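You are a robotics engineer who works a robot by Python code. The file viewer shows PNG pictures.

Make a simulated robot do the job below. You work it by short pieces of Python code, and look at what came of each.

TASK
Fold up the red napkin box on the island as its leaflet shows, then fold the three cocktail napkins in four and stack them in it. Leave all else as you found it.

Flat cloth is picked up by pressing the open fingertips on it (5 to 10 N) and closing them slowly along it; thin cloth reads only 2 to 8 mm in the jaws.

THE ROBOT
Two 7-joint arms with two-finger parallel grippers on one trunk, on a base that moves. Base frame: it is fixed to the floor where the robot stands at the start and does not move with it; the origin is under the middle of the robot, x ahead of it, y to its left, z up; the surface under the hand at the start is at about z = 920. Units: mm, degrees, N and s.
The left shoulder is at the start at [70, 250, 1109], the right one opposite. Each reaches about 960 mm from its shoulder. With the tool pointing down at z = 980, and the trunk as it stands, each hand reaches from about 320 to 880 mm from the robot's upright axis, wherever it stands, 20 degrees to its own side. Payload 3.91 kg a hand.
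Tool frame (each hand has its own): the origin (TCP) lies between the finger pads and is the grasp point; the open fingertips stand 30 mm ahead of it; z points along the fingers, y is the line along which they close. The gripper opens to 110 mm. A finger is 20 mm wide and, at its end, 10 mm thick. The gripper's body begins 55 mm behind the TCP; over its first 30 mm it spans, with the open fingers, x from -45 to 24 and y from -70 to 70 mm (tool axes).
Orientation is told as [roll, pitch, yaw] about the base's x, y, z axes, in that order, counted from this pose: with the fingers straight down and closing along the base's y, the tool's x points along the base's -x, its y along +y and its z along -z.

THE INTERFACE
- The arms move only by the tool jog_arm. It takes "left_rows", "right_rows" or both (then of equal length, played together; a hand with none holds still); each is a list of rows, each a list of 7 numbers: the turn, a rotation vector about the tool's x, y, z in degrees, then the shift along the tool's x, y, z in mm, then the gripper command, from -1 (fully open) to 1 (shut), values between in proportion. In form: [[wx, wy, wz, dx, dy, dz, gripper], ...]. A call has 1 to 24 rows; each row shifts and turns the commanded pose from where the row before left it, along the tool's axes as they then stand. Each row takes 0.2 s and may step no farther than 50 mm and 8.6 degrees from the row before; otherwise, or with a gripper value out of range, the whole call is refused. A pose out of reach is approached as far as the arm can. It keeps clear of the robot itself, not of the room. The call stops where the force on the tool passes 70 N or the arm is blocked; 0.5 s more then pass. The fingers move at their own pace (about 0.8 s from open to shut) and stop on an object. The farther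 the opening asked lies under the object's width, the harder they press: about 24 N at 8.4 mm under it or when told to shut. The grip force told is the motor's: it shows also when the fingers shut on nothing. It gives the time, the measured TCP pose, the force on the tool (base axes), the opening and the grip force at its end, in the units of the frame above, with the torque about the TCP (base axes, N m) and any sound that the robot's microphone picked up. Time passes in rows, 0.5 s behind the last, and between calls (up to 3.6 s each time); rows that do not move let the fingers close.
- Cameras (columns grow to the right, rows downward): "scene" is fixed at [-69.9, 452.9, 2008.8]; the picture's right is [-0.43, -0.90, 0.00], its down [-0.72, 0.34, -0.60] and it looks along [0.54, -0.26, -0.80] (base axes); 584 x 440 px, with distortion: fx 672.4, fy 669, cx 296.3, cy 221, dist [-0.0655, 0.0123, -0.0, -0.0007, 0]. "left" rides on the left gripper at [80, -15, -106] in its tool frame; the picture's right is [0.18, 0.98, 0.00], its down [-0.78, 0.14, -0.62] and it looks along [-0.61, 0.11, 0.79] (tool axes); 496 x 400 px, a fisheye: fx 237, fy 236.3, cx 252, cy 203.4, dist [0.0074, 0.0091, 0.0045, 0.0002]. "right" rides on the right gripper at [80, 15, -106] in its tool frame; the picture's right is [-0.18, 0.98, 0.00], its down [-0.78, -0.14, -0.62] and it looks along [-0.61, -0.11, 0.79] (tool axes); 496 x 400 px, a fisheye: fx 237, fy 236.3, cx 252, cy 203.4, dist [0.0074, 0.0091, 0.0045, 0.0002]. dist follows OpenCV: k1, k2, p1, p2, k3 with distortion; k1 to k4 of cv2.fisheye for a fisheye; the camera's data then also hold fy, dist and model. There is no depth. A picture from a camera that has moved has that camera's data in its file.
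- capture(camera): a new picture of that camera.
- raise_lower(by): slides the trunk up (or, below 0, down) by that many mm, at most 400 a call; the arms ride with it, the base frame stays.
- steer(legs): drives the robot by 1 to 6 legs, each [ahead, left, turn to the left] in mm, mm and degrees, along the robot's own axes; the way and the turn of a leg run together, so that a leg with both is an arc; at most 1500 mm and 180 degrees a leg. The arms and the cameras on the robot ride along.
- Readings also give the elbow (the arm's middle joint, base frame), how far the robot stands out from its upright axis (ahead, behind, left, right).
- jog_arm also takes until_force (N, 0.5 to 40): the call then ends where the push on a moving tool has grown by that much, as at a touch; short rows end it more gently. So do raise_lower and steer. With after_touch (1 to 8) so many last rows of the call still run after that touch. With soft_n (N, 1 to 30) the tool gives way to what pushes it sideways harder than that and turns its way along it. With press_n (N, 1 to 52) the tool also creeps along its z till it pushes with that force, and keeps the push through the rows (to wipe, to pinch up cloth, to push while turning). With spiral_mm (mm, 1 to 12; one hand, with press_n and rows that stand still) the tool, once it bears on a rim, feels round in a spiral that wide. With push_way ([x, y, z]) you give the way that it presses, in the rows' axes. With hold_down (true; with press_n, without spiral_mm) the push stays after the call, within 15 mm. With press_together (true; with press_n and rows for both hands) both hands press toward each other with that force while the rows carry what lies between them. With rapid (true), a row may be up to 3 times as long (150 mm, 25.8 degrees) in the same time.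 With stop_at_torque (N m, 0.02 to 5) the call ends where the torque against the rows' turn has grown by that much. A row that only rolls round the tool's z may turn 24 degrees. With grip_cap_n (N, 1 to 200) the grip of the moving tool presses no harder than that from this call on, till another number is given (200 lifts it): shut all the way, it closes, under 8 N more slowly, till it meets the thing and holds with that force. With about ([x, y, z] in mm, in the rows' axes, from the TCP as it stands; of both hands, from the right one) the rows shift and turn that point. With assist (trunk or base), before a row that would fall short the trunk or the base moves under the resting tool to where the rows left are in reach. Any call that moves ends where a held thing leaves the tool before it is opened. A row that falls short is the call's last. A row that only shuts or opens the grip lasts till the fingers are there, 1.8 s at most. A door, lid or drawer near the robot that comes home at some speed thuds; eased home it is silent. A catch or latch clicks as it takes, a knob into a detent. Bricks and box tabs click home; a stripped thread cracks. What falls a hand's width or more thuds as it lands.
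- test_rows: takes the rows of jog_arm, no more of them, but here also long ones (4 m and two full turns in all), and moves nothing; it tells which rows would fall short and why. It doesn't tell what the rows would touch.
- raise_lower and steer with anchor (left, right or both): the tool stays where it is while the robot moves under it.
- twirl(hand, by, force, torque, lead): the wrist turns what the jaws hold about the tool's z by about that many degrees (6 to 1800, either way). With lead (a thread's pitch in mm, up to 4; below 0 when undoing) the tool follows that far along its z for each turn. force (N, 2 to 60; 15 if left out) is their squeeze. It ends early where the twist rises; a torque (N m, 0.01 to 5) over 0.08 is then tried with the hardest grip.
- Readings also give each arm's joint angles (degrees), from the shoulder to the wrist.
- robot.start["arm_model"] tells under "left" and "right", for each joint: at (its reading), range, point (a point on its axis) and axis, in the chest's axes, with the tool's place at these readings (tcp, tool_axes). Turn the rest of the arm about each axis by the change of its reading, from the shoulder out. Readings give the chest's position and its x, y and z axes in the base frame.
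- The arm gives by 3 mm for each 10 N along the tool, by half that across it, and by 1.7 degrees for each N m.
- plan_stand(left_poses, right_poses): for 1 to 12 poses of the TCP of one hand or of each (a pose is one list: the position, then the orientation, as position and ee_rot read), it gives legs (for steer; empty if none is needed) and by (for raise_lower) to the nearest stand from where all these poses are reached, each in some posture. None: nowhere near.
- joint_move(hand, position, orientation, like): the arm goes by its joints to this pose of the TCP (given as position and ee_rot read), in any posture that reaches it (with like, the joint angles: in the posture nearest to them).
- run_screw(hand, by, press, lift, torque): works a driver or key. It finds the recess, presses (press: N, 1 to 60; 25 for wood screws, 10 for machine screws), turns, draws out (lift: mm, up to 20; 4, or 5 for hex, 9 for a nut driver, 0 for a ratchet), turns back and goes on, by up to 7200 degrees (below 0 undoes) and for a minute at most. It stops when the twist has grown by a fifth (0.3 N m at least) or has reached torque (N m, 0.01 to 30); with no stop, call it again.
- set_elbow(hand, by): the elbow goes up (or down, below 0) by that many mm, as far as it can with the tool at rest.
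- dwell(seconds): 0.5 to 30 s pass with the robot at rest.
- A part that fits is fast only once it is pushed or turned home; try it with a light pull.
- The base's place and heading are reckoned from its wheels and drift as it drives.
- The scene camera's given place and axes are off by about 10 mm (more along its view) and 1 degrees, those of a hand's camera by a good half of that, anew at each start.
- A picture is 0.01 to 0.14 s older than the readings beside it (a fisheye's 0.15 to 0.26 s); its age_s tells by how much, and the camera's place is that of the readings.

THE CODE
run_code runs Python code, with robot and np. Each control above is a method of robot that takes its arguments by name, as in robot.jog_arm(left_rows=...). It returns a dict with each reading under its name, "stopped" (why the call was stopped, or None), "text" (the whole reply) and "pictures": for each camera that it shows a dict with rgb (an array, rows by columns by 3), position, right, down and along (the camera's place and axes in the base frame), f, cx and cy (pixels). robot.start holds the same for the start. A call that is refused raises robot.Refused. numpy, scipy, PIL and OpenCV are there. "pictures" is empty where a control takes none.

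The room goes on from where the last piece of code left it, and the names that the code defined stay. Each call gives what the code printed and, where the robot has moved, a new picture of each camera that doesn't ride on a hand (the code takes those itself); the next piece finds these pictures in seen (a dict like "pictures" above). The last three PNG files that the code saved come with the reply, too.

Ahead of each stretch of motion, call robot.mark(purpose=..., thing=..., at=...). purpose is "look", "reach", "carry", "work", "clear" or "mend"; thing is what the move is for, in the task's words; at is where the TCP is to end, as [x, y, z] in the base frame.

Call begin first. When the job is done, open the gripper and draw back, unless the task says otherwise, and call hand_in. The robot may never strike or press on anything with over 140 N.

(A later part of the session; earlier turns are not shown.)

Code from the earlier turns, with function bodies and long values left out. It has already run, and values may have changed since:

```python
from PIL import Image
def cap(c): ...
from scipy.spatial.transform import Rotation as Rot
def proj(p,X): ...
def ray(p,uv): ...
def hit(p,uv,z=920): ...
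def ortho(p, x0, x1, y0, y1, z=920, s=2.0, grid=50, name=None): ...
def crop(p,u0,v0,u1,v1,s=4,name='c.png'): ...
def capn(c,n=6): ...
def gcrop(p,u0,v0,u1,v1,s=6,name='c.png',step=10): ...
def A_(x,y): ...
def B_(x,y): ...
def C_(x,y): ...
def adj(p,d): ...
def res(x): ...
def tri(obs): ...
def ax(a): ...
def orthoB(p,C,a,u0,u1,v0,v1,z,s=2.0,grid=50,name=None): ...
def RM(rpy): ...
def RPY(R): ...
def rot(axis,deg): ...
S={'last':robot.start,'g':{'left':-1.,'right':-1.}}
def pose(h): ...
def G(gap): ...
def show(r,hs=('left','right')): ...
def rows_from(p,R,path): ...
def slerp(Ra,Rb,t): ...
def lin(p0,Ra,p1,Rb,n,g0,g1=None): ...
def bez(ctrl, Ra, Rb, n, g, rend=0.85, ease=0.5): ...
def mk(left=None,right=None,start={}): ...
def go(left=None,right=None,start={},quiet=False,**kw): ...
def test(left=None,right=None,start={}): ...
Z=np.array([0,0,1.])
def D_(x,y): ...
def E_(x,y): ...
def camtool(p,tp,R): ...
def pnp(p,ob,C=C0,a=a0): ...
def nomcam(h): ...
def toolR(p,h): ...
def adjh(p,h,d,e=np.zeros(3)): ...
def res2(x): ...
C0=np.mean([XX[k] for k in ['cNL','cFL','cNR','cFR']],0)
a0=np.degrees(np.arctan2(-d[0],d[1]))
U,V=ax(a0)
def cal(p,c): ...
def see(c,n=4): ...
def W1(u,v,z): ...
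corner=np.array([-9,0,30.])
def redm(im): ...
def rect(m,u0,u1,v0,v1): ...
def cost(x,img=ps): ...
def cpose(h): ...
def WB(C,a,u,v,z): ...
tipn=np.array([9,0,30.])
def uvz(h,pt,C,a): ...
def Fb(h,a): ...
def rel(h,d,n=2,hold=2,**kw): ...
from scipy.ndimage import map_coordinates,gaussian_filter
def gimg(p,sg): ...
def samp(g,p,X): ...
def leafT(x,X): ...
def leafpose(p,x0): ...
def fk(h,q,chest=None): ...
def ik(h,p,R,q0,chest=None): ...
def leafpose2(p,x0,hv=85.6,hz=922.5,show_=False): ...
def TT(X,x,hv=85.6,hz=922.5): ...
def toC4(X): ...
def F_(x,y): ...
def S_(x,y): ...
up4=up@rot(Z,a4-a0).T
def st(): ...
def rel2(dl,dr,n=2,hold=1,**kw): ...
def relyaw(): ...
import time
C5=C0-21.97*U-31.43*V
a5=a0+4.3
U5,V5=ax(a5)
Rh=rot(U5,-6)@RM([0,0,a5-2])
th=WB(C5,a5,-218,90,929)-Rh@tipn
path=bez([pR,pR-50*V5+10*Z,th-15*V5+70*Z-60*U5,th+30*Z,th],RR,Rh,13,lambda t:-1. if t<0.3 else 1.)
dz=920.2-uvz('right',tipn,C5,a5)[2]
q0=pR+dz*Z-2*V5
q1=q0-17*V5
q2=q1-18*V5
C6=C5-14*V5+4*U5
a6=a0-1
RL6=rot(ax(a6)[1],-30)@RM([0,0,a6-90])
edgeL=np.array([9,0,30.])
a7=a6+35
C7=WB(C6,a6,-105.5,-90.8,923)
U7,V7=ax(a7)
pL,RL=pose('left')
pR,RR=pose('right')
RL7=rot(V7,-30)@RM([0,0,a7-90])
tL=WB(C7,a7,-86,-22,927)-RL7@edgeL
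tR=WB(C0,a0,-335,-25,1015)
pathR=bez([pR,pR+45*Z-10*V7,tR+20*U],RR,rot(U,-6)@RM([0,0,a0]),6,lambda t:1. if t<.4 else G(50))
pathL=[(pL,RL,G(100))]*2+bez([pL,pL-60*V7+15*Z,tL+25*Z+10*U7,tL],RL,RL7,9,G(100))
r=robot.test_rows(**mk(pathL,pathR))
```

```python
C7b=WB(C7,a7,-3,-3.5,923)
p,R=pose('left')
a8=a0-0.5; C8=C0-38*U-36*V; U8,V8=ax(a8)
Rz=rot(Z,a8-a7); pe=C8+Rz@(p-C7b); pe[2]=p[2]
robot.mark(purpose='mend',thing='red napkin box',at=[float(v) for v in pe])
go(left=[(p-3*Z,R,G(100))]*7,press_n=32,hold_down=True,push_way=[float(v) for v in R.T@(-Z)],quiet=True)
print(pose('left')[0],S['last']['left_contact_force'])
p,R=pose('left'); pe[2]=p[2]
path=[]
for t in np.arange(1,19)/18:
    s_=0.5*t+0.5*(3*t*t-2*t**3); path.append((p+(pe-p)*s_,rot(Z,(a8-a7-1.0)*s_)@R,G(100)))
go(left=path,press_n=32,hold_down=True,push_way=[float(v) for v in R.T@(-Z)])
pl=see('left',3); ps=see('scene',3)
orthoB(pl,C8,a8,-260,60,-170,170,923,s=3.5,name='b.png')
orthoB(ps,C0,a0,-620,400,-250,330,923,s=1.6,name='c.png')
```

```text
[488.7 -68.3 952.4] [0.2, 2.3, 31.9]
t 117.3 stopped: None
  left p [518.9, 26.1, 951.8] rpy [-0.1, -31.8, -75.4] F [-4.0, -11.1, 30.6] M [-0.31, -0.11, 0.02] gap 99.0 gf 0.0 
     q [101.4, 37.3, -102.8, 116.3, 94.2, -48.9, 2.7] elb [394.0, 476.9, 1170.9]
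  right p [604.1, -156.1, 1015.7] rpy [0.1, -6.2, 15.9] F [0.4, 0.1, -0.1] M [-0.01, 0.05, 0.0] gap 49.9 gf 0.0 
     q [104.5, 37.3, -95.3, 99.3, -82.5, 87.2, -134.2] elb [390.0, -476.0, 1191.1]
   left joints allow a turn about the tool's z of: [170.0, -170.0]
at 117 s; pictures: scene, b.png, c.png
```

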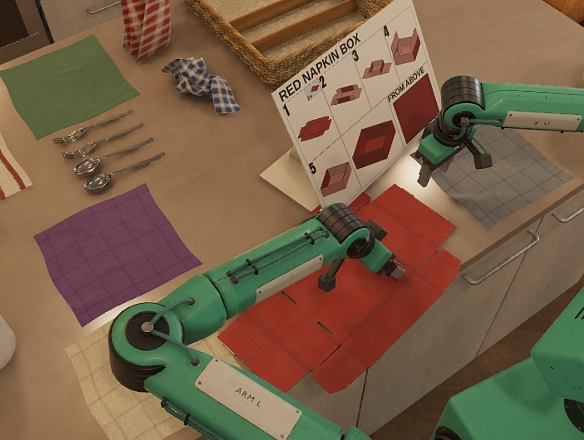

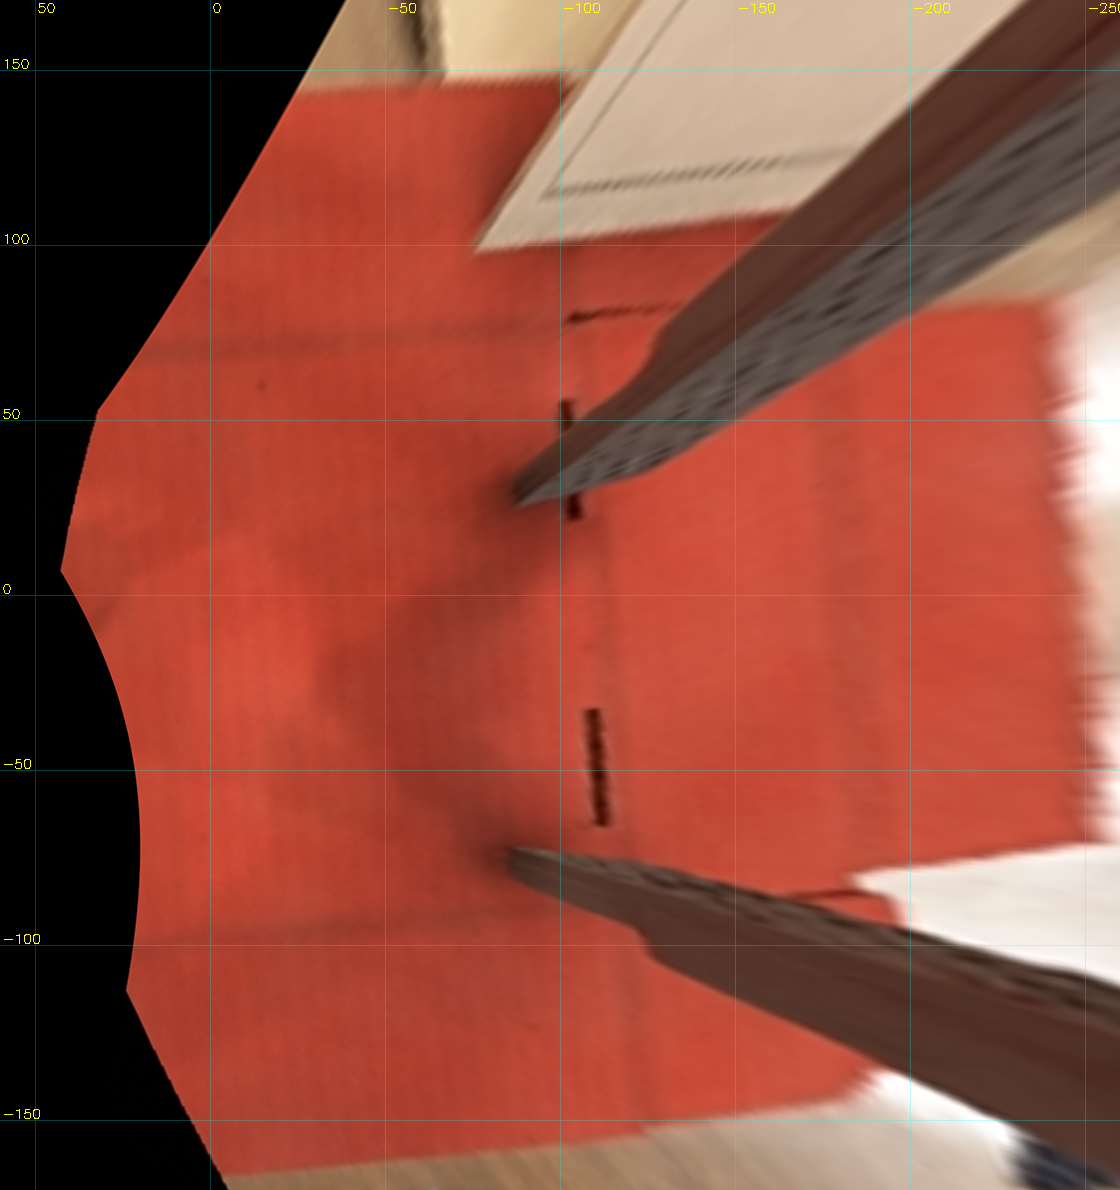

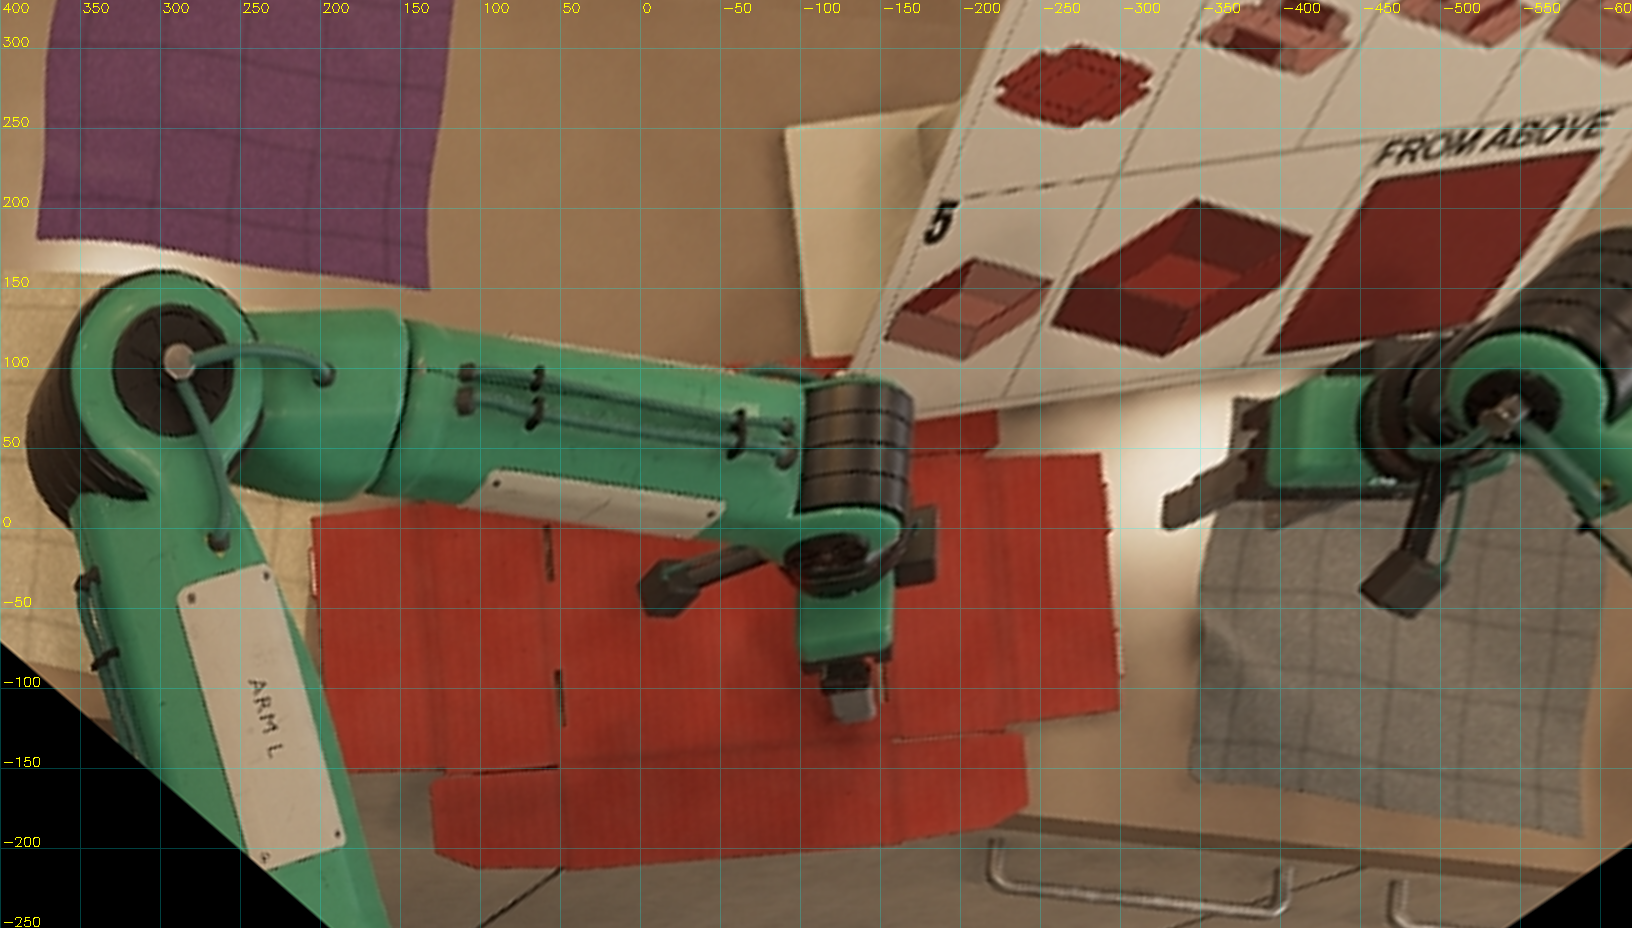

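```python
C9=C0-45*U-54*V; a9=a0+4.6; U9,V9=ax(a9); aC=a9+2
pR,RR=pose('right')
RR9=rot(ax(aC)[0],-4)@RM([0,0,aC])
tR=WB(C9,a9,-124,113,945)-RR9@corner
path=bez([pR,pR+60*V9+10*Z+30*U9,tR-5*V9+25*Z-40*U9,tR],RR,RR9,9,G(50))
robot.mark(purpose='mend',thing='leaflet',at=[float(v) for v in tR])
r=robot.test_rows(**mk(None,path+lin(tR,RR9,tR+15*V9,RR9,1,G(50)))); print(r['text'])
for q,Q,_ in path: f=q+Q@corner-C9; print(round(f@U9),round(f@V9),round(f[2]),end=' | ')
if 'every row' in r['text']:
    go(right=path); pr=see('right',3); pl=see('left',3)
    orthoB(pr,C9,a9,-270,-20,20,170,923,s=5,grid=10,name='a.png')
    Image.fromarray(pl['rgb']).resize((1240,1000),Image.LANCZOS).save('l.png')
```

```text
every row is in reach
-266 30 65 | -254 45 66 | -238 61 64 | -218 77 60 | -196 90 54 | -173 100 46 | -153 107 37 | -136 111 29 | -124 113 22 | t 120.0 stopped: None
  left p [519.4, 27.3, 951.7] rpy [0.0, -31.8, -76.0] F [-3.0, -10.3, 30.5] M [-0.29, -0.13, -0.02] gap 98.9 gf 0.1 
     q [101.4, 37.4, -102.7, 116.2, 94.6, -49.1, 1.8] elb [394.0, 476.9, 1170.9]
  right p [644.2, 17.0, 973.7] rpy [0.1, -4.1, 22.1] F [0.3, 0.0, 0.3] M [-0.01, 0.04, 0.0] gap 49.9 gf 0.0 
     q [99.6, 12.4, -95.9, 78.8, -82.9, 85.1, -136.2] elb [460.2, -317.0, 1173.0]
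   right joints allow a turn about the tool's z of: [330.0, -30.0]
at 120 s; pictures: scene, a.png, l.png
```

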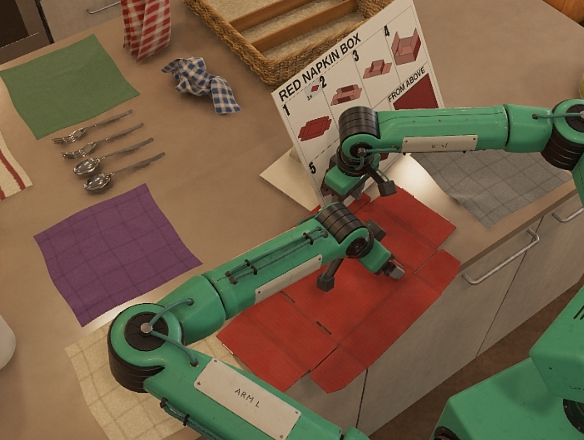

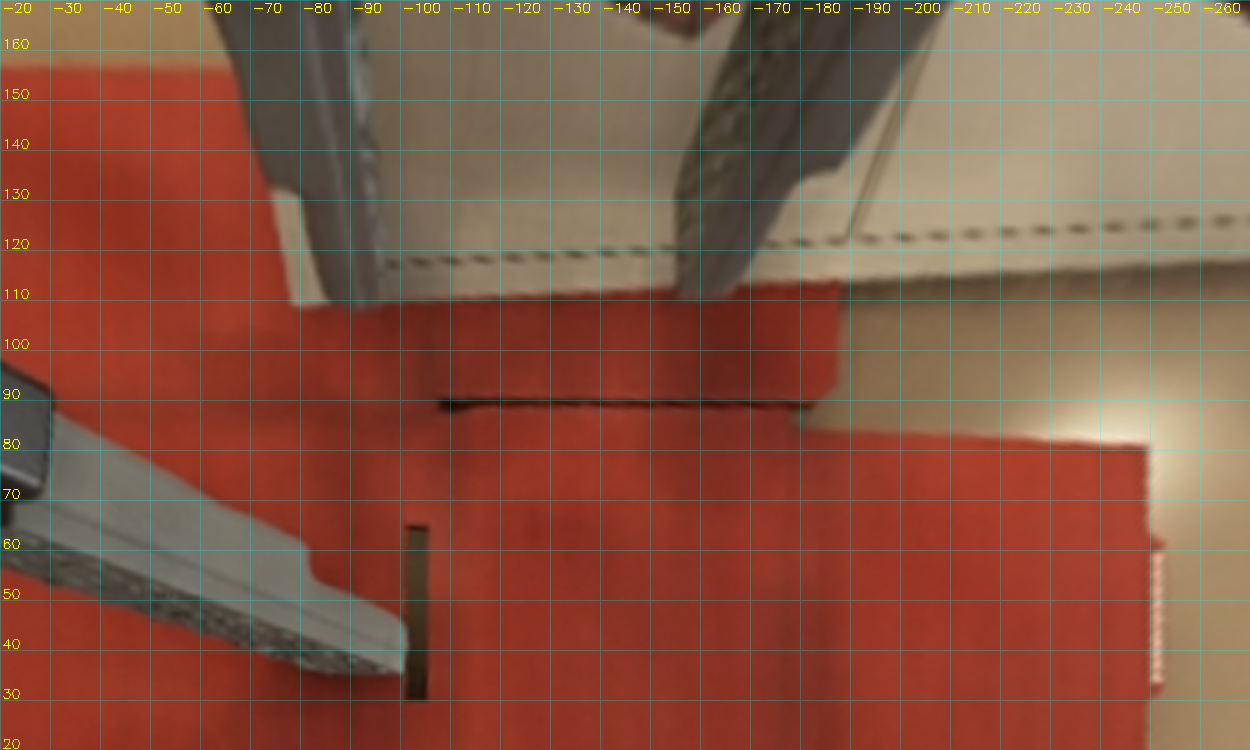

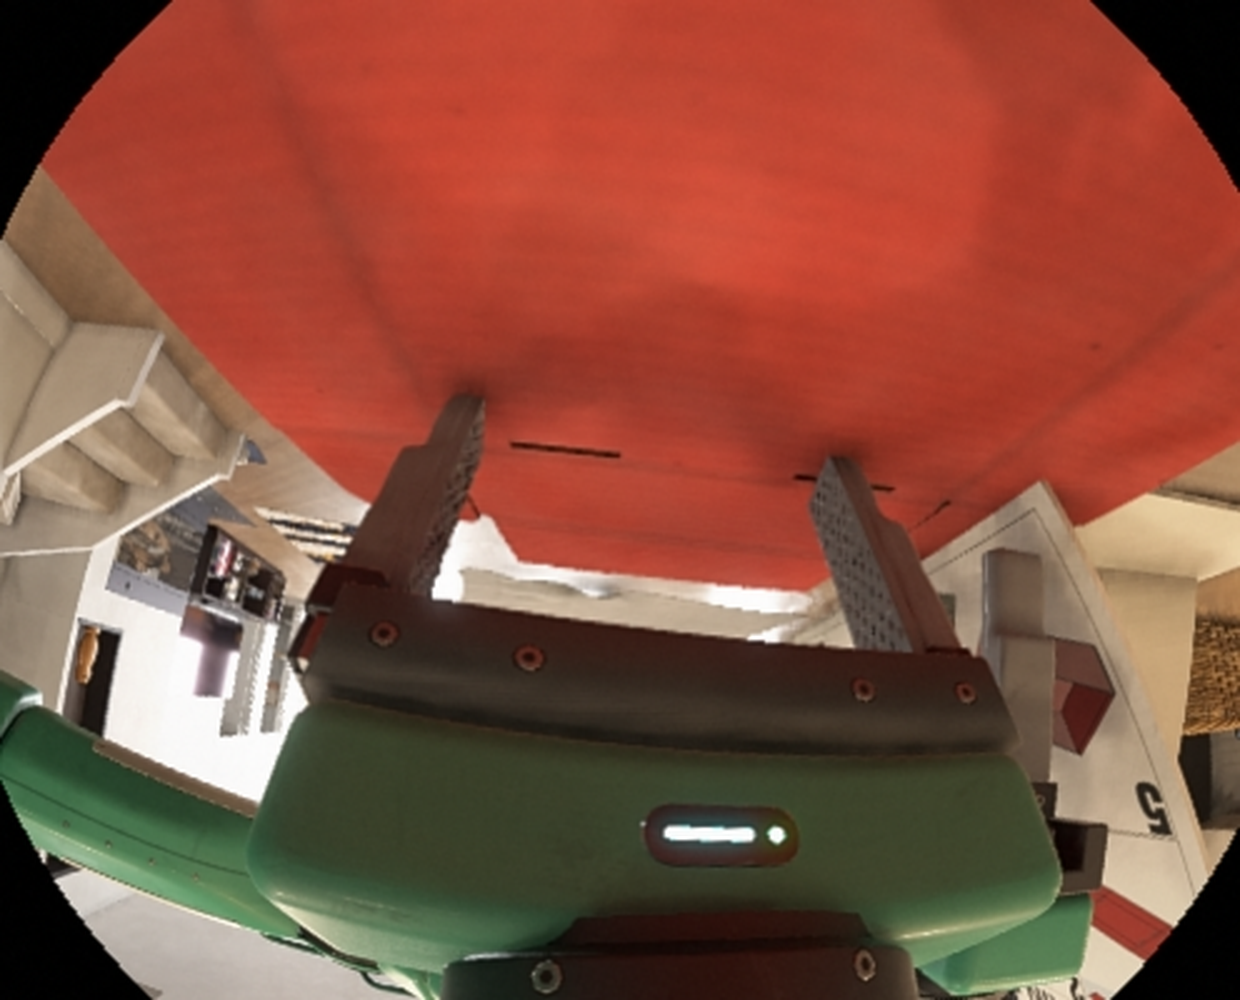

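```python
p,R=pose('left')
go(left=[(p-3*U9,R,G(100))]*6,press_n=52,hold_down=True,push_way=[float(v) for v in R.T@(-Z)],quiet=True)
UC,VC=ax(aC+0.6); nin=np.cos(np.radians(32))*VC-np.sin(np.radians(32))*Z
p,R=pose('right')
robot.mark(purpose='mend',thing='leaflet',at=[float(v) for v in p+55*VC])
go(right=lin(p,R,p+11*VC,R,2,G(50))+[(p+11*VC,R,G(50))]*10,press_n=52,hold_down=True,push_way=[float(v) for v in R.T@nin],quiet=True)
def st2(): print('t',S['last']['t'],'R',uvz('right',corner,C9,a9),Fb('right',a9),S['last']['right_moment'],'| L',uvz('left',edgeL,C9,a9),Fb('left',a9),S['last']['left_moment'],S['last']['stopped'])
st2(); prA=see('right',3); plA=see('left',3)
r=robot.dwell(seconds=15); S['last']=r; st2()
prB=see('right',3); plB=see('left',3)
a=orthoB(prA,C9,a9,-270,-40,60,150,923,s=6,grid=10); b=orthoB(prB,C9,a9,-270,-40,60,150,923,s=6,grid=10)
Image.fromarray(np.vstack([a,b])).save('a.png')
Image.fromarray(np.hstack([gcrop(plA,350,170,496,250,5,'l.png'),gcrop(plB,350,170,496,250,5,'l.png')])).save('l.png')
```

```text
t 124.0 R [-119.64  126.56  946.55] [ -2.58 -44.03  26.1 ] [-0.18, 1.07, 0.4] | L [-78.95  -6.86 921.48] [-2.45 14.98 49.4 ] [-0.22, 0.23, 0.02] None
t 139.0 R [-119.31  130.98  944.65] [ -2.88 -42.65  25.1 ] [-0.07, 1.07, 0.58] | L [-78.36  -2.59 921.58] [-1.49 22.48 51.  ] [-0.2, 0.24, 0.37] None
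at 139 s; pictures: scene, a.png, l.png
```

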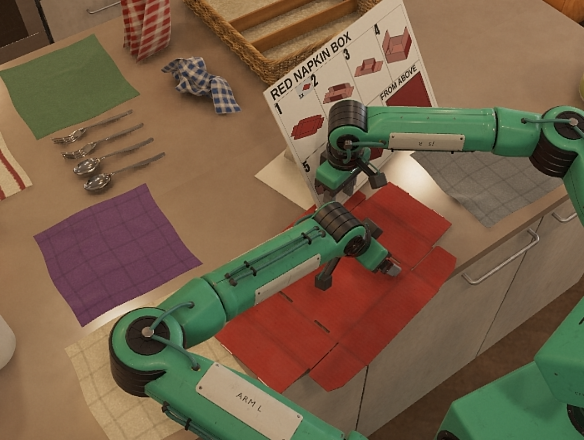

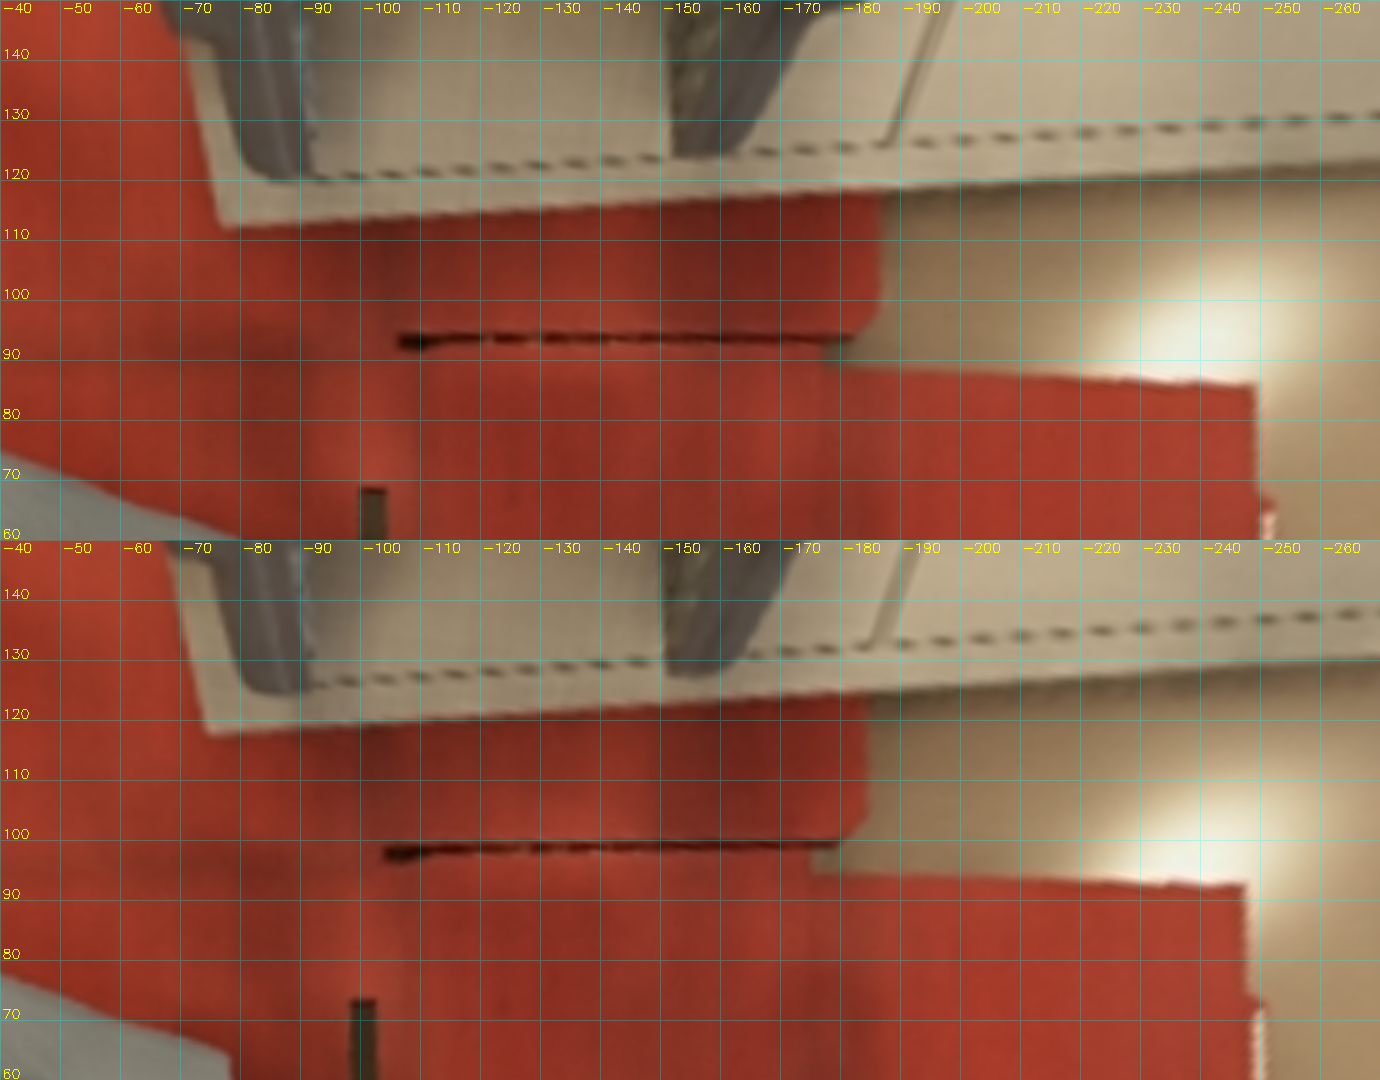

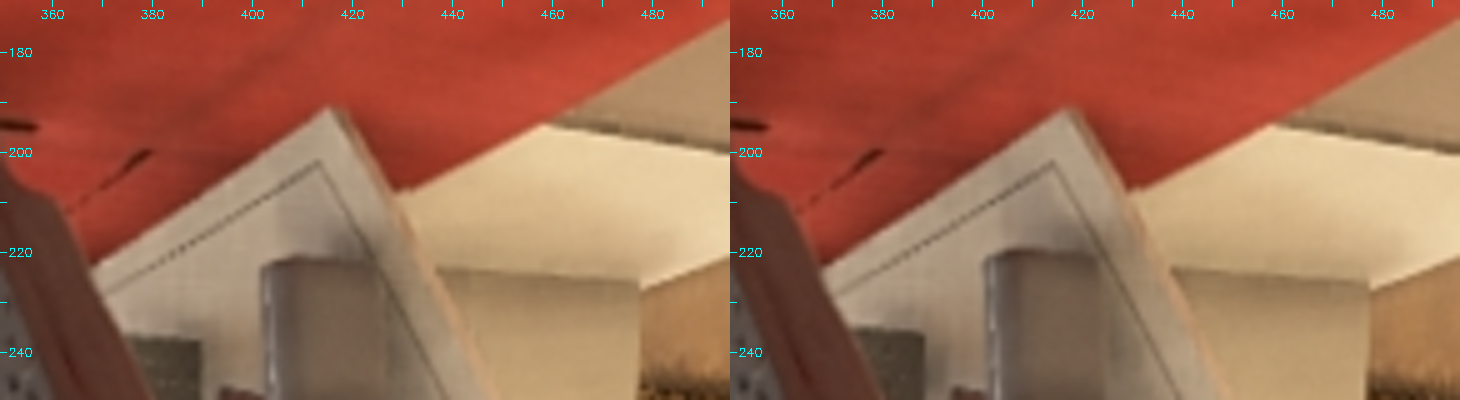

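```python
def press_left(d=np.zeros(3),N=52,n=3):
    p,R=pose('left'); go(left=lin(p,R,p+d,R,n,G(100)),press_n=N,hold_down=True,push_way=[float(v) for v in R.T@(-Z)],quiet=True)
def press_right(d=np.zeros(3),N=52,n=3):
    p,R=pose('right'); go(right=lin(p,R,p+d,R,n,G(50)),press_n=N,hold_down=True,push_way=[float(v) for v in R.T@nin],quiet=True)
def gapmeas(pr):
    # distance from the ear's slit to the card's lower edge, at u=-125 and -165
    im=orthoB(pr,C9,a9,-200,-60,60,210,923,s=6,grid=0).astype(float); out=[]
    for u_ in (-122,-165):
        c=int((-60-u_)*6); col=im[:,c-12:c+12].mean(1); vs=210-np.arange(len(col))/6
        red=(col[:,0]-col[:,1])/(col.sum(1)+20)
        m=(vs>70)&(vs<120); lum=gaussian_filter(col[:,0],2)-gaussian_filter(col[:,0],14); vsl=vs[m][np.argmin(lum[m])]
        k=np.where((vs>vsl+8)&(red<0.22))[0]; ve=vs[k[-1]] if len(k) else np.nan
        out+= [round(vsl,1),round(ve-vsl,1)]
    return out
print(gapmeas(prA),gapmeas(prB))
T0=time.time()
press_left(-9*V9,n=5); st2(); press_right(); st2()
r=robot.dwell(seconds=30); S['last']=r; st2(); print('wall',time.time()-T0)
pr=see('right',3); print(gapmeas(pr)); orthoB(pr,C9,a9,-270,-40,60,170,923,s=5,grid=10,name='a.png')
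```

```text
[np.float64(93.8), np.float64(20.7), np.float64(93.7), np.float64(23.2)] [np.float64(98.7), np.float64(21.7), np.float64(99.2), np.float64(24.2)]
t 140.5 R [-119.46  131.25  944.52] [ -3.01 -45.47  26.8 ] [-0.12, 1.14, 0.57] | L [-78.2   -6.58 921.59] [-2.65 33.67 51.6 ] [-0.22, 0.28, 0.15] None
t 141.5 R [-119.2   131.19  943.93] [ -2.97 -43.85  25.7 ] [-0.08, 1.11, 0.59] | L [-78.09  -6.9  921.49] [-2.52 32.76 51.4 ] [-0.21, 0.3, 0.2] None
t 171.5 R [-118.78  134.42  942.53] [ -2.82 -42.52  24.9 ] [-0.08, 1.06, 0.58] | L [-77.43  -7.06 921.48] [-0.88 30.91 51.7 ] [-0.15, 0.26, 0.58] None
wall 40.72727942466736
[np.float64(100.8), np.float64(24.2), np.float64(102.3), np.float64(25.5)]
at 172 s; pictures: scene, a.png
```

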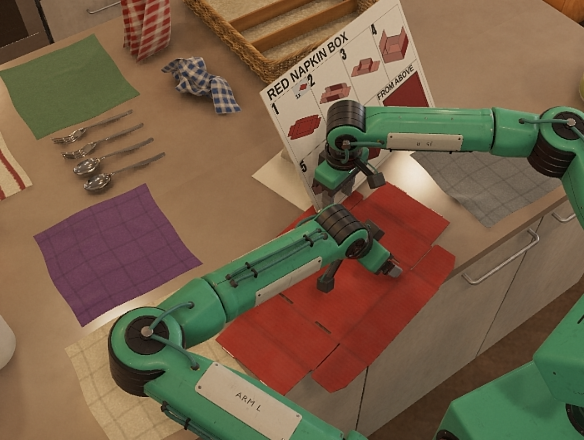

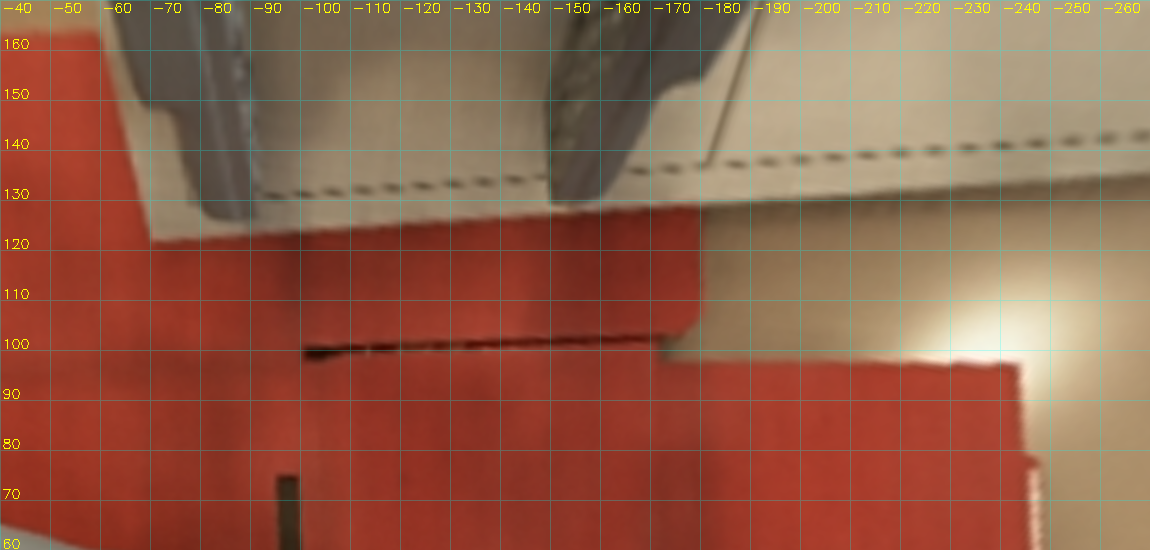

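```python
pR,RR=cpose('right'); pRm,RRm=pose('right')
robot.mark(purpose='mend',thing='red napkin box (hold it down)',at=[float(v) for v in pose('left')[0]-33*U9])
go(right=lin(pR,RR,pRm-3*nin+4*up4,RRm,3,G(50)),start={'right':(pR,RR)},quiet=True); st2()
pL,RL=cpose('left'); pm,Rm=pose('left')
RLn=rot(V9,-30)@RM([0,0,a9+1.5-90])
t=WB(C9,a9,-111,-7,924)-RLn@edgeL
path=lin(pL,RL,pm+7*Z,Rm,3,G(100))+lin(pm+7*Z,Rm,t+4*Z,RLn,3,G(100))+[(t,RLn,G(100))]
r=robot.test_rows(**mk(path,None,{'left':(pL,RL)})); print(r['text'])
go(left=path,start={'left':(pL,RL)},quiet=True); st2()
press_left(-2*Z,n=7); st2()
robot.mark(purpose='mend',thing='leaflet',at=[float(v) for v in pose('right')[0]+45*VC])
press_right(n=8); st2()
press_left(-12*V9,n=4); st2()
pr=see('right',3); print(gapmeas(pr))
r=robot.dwell(seconds=30); S['last']=r; st2()
pr=see('right',3); print(gapmeas(pr)); orthoB(pr,C9,a9,-270,-40,60,170,923,s=5,grid=10,name='a.png')
```

```text
t 172.6 R [-119.87  136.52  946.31] [ -1.05 -15.32   9.  ] [-0.03, 0.38, 0.19] | L [-77.53  -7.07 921.4 ] [-1.61 22.22 53.8 ] [-0.19, 0.1, 0.68] None
every row is in reach
t 174.3 R [-120.03  139.68  944.22] [-0.56 -4.26  2.6 ] [0.01, 0.13, 0.12] | L [-104.68  -10.02  921.94] [ 6.33  3.94 20.9 ] [0.53, -0.67, 0.24] None
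t 175.9 R [-119.64  138.39  943.63] [-0.6  -5.02  3.  ] [0.01, 0.17, 0.14] | L [-104.79   -9.92  921.05] [ 9.94  5.7  51.8 ] [0.33, -0.44, 0.18] None
t 177.7 R [-118.53  142.39  945.38] [ -5.62 -42.17  24.9 ] [0.17, 1.16, 1.17] | L [-104.9    -9.58  921.33] [ 9.34 17.42 48.7 ] [0.3, -0.41, 0.06] None
t 178.9 R [-118.43  142.76  945.23] [ -5.8  -46.29  27.5 ] [0.16, 1.29, 1.29] | L [-105.65  -13.64  921.37] [ 6.07 35.19 50.8 ] [0.16, -0.28, -0.03] None
[np.float64(108.3), np.float64(24.0), np.float64(112.8), np.float64(25.5)]
t 208.9 R [-118.18  145.13  943.54] [ -4.6  -42.33  24.8 ] [0.09, 1.16, 1.01] | L [-105.48  -15.38  921.38] [ 4.68 31.16 50.6 ] [0.17, -0.42, 0.36] None
[np.float64(109.0), np.float64(26.7), np.float64(114.0), np.float64(26.2)]
at 209 s; pictures: scene, a.png
```

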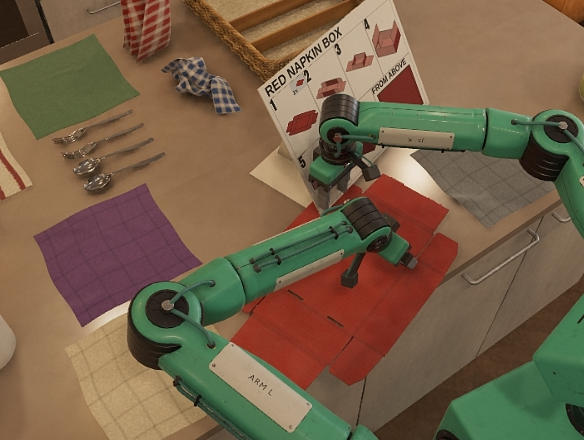

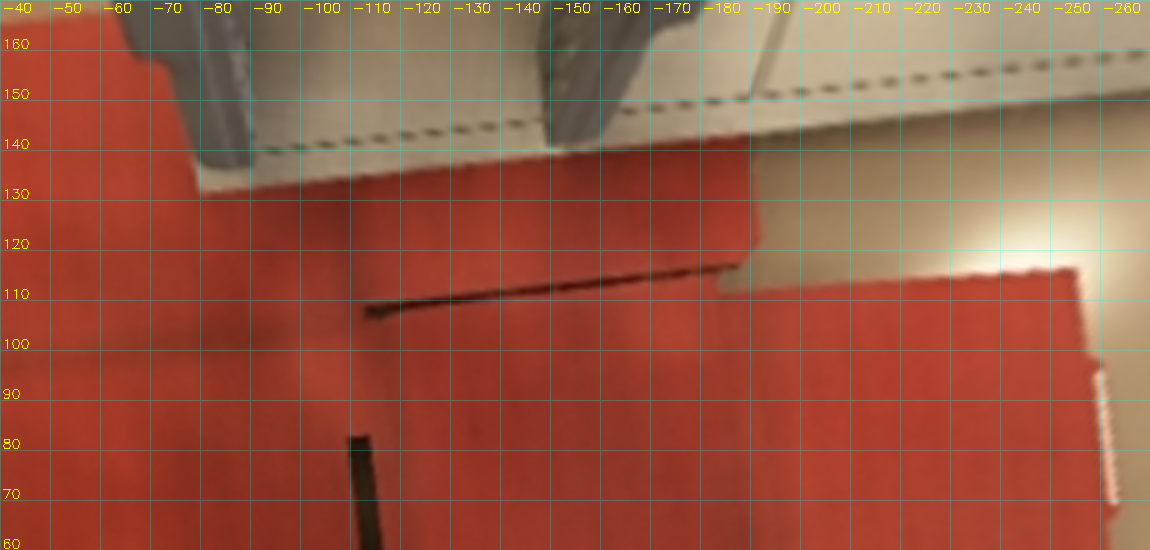

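```python
KC=0.55
def cpose(h):
    p,R=pose(h); r=S['last']; F=np.array(r[h+'_contact_force']); Mo=np.array(r[h+'_moment'])
    if np.linalg.norm(F)<2.0: return p,R
    return p-KC*F, Rot.from_rotvec(-np.radians(1.7)*Mo).as_matrix()@R
robot.mark(purpose='mend',thing='red napkin box (hold it down)',at=[float(v) for v in pose('left')[0]-33*U9])
pR,RR=cpose('right'); pRm,RRm=pose('right'); pL,RL=cpose('left'); pm,Rm=pose('left')
tRb=pRm-50*VC+14*Z
pathR=lin(pR,RR,tRb,RRm,6,G(50))
q1=np.r_[pm[:2],pL[2]]
pathL=lin(pL,RL,q1,Rm,3,G(100))+lin(q1,Rm,pm+8*Z,Rm,3,G(100))
go(pathL,pathR,start={'left':(pL,RL),'right':(pR,RR)},quiet=True); st2()
pl=see('left',3); pr=see('right',3)
orthoB(pl,C9,a9,-260,60,-170,170,923,s=3.5,name='b.png'); orthoB(pr,C9,a9,-270,-20,0,170,923,s=4,grid=10,name='a.png')
```

```text
t 211.2 R [-125.15   83.7   958.01] [ 0.16 -0.15  0.2 ] [0.0, -0.02, 0.0] | L [-106.59   -8.29  929.74] [-0.64  0.3   0.6 ] [0.15, 0.08, -0.05] None
at 211 s; pictures: scene, b.png, a.png
```

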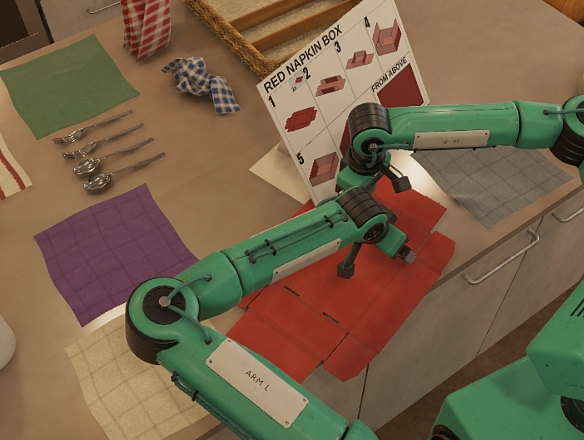

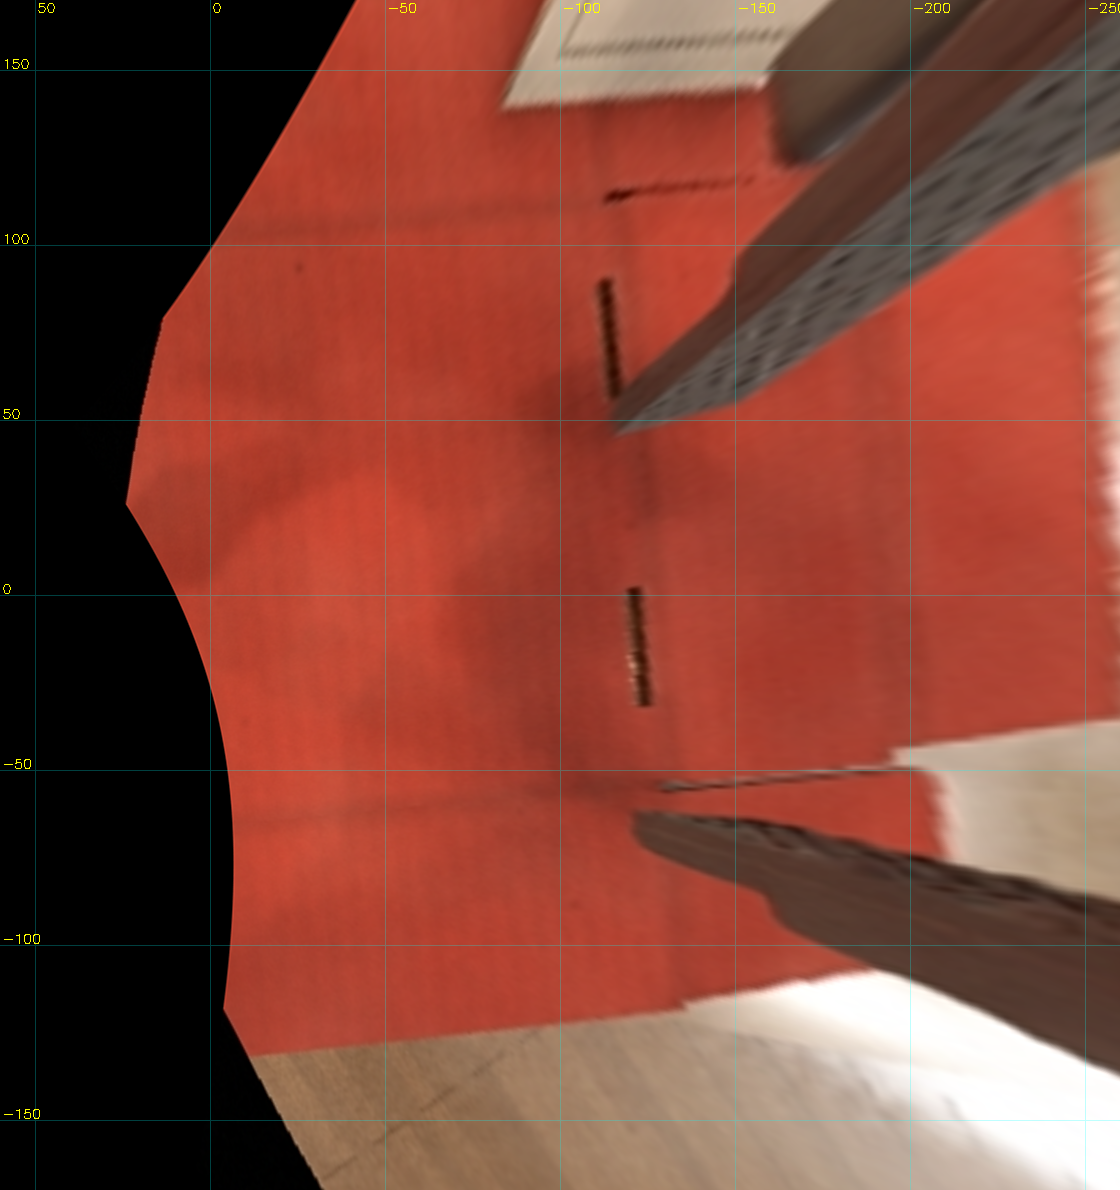

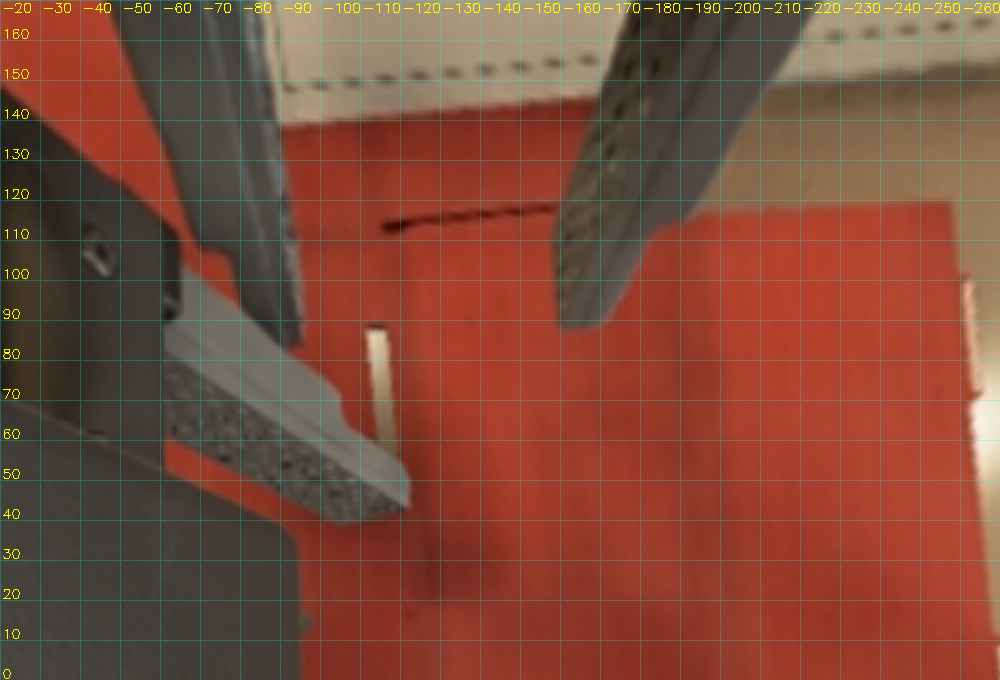

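```python
Cb=WB(C9,a9,-18,19.9,923); ab=a9+5.4; Ub,Vb=ax(ab)
pL,RL=pose('left'); pR,RR=pose('right')
RLn=rot(Vb,-30)@RM([0,0,ab-90]); t=WB(Cb,ab,-116,-10,925)-RLn@edgeL
pathR=lin(pR,RR,pR-110*U9+10*V9,RR,4,G(50))
pathL=[(pL,RL,G(100))]*2+bez([pL,t+6*Z,t],RL,RLn,4,G(100))
robot.mark(purpose='mend',thing='red napkin box',at=[float(v) for v in t])
r=robot.test_rows(**mk(pathL,pathR)); print(r['text'])
go(pathL,pathR,quiet=True); st2()
press_left(-2*Z,N=32,n=6); st2()
p,R=pose('left'); Ct=WB(C9,a9,5,0,923); Rz=rot(Z,-5.4); pe=Ct+Rz@(p-Cb); pe[2]=p[2]
d=(pe-p); d=d+d/np.linalg.norm(d)*5
path=[(p+d*s_,rot(Z,-6.4*s_)@R,G(100)) for s_ in np.arange(1,8)/7]+[(pe,rot(Z,-5.8)@R,G(100))]*2
go(left=path,press_n=32,hold_down=True,push_way=[float(v) for v in R.T@(-Z)],quiet=True); st2()
pl=see('left',3); pr=see('right',3)
orthoB(pl,C9,a9,-260,60,-170,170,923,s=3.5,name='b.png'); orthoB(pr,C9,a9,-330,-60,0,170,923,s=4,grid=10,name='a.png')
```

```text
every row is in reach
t 213.4 R [-234.8    93.89  958.91] [-0.09 -0.03  0.3 ] [0.02, 0.0, 0.0] | L [-134.52   20.89  925.53] [-0.68  0.39  0.2 ] [0.13, 0.08, -0.05] None
t 214.8 R [-233.93   92.85  959.01] [-0.1   0.28  0.1 ] [0.01, 0.04, 0.0] | L [-134.16   21.29  920.98] [ 1.1   1.05 34.4 ] [-0.16, 0.25, -0.06] None
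t 216.9 R [-234.1    92.87  959.31] [-0.16  0.15 -0.1 ] [0.03, 0.02, -0.01] | L [-112.3    -7.93  921.32] [-3.76  3.83 33.5 ] [-0.23, 0.23, 0.15] None
at 217 s; pictures: scene, b.png, a.png
```

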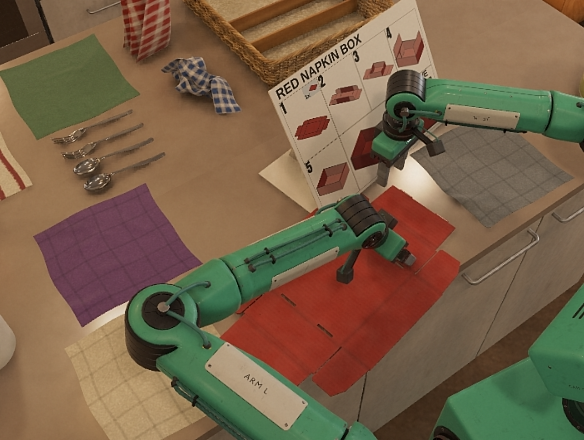

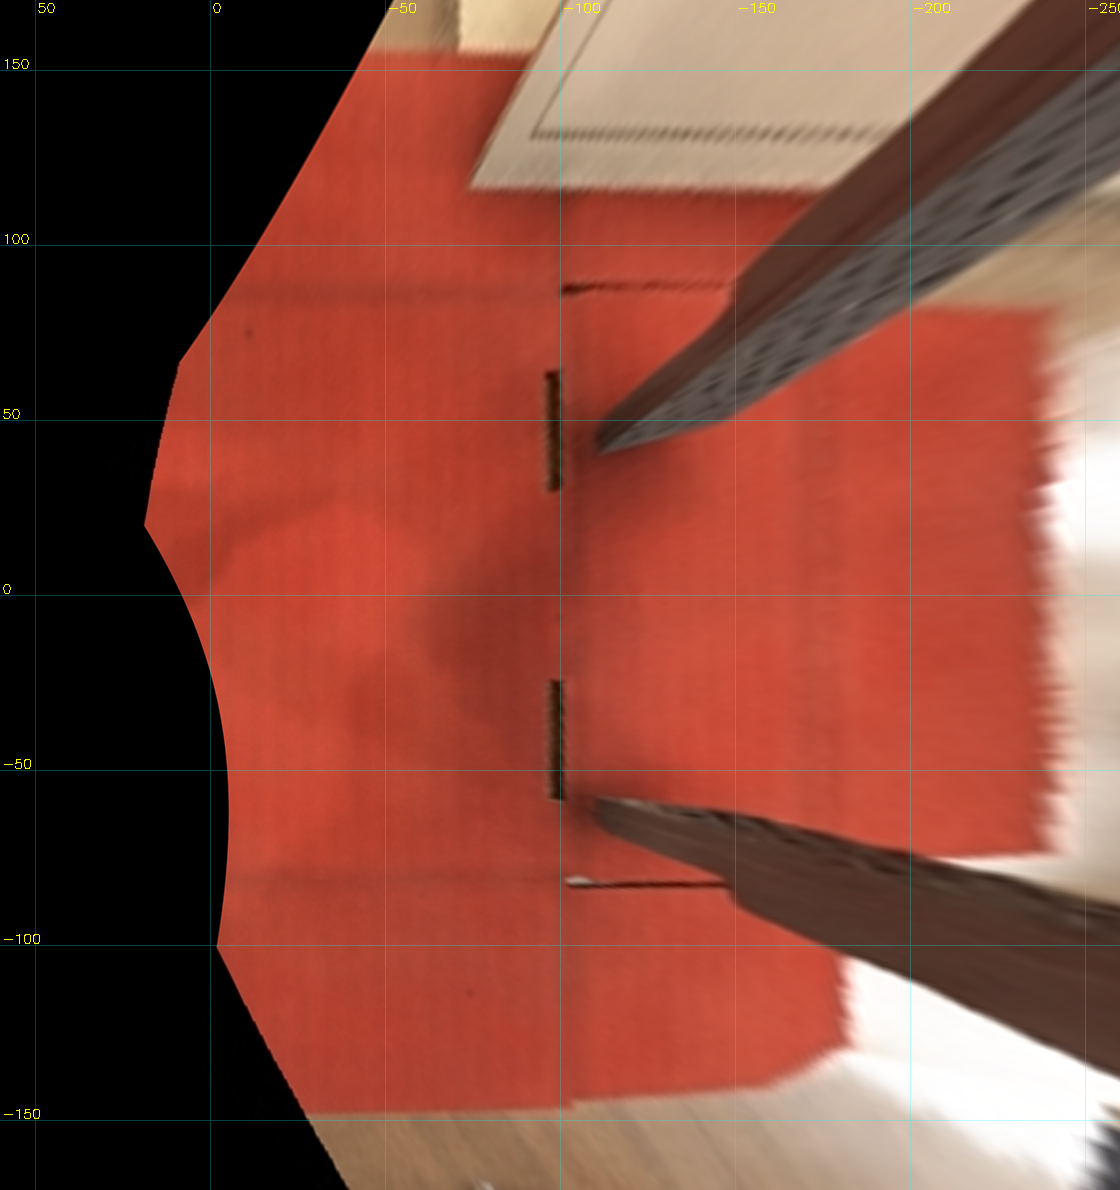

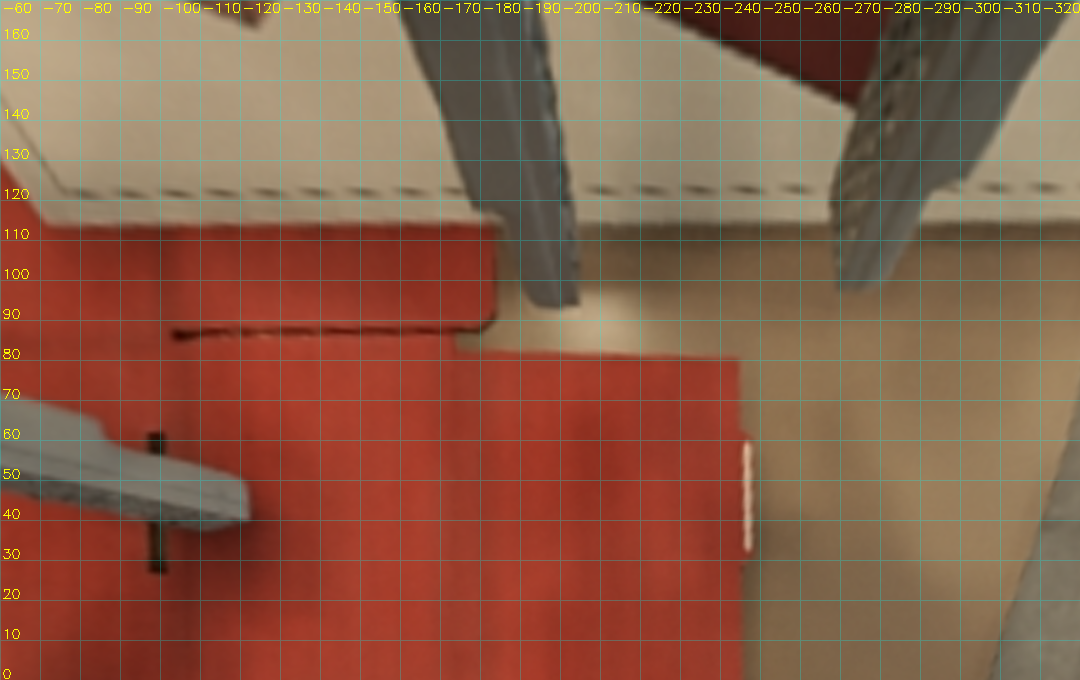

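```python
import time
ps=see('scene',6); pr=see('right',4); pl=see('left',4)
Image.fromarray(ps['rgb']).resize((1168,880),Image.LANCZOS).save('s.png')
Image.fromarray(np.hstack([pl['rgb'],pr['rgb']])).resize((1488,600),Image.LANCZOS).save('h.png')
orthoB(ps,C9,a9,-420,420,-250,420,923,s=1.4,grid=50,name='o.png')
st2(); print(C9,a9,nin,VC)
```

```text
t 216.9 R [-234.1    92.87  959.31] [-0.16  0.15 -0.1 ] [0.03, 0.02, -0.01] | L [-112.3    -7.93  921.32] [-3.76  3.83 33.5 ] [-0.23, 0.23, 0.15] None
[504.07  97.22 923.21] 20.301899539507367 [ 0.78  0.33 -0.53] [0.92 0.39 0.  ]
at 217 s; pictures: s.png, h.png, o.png
```

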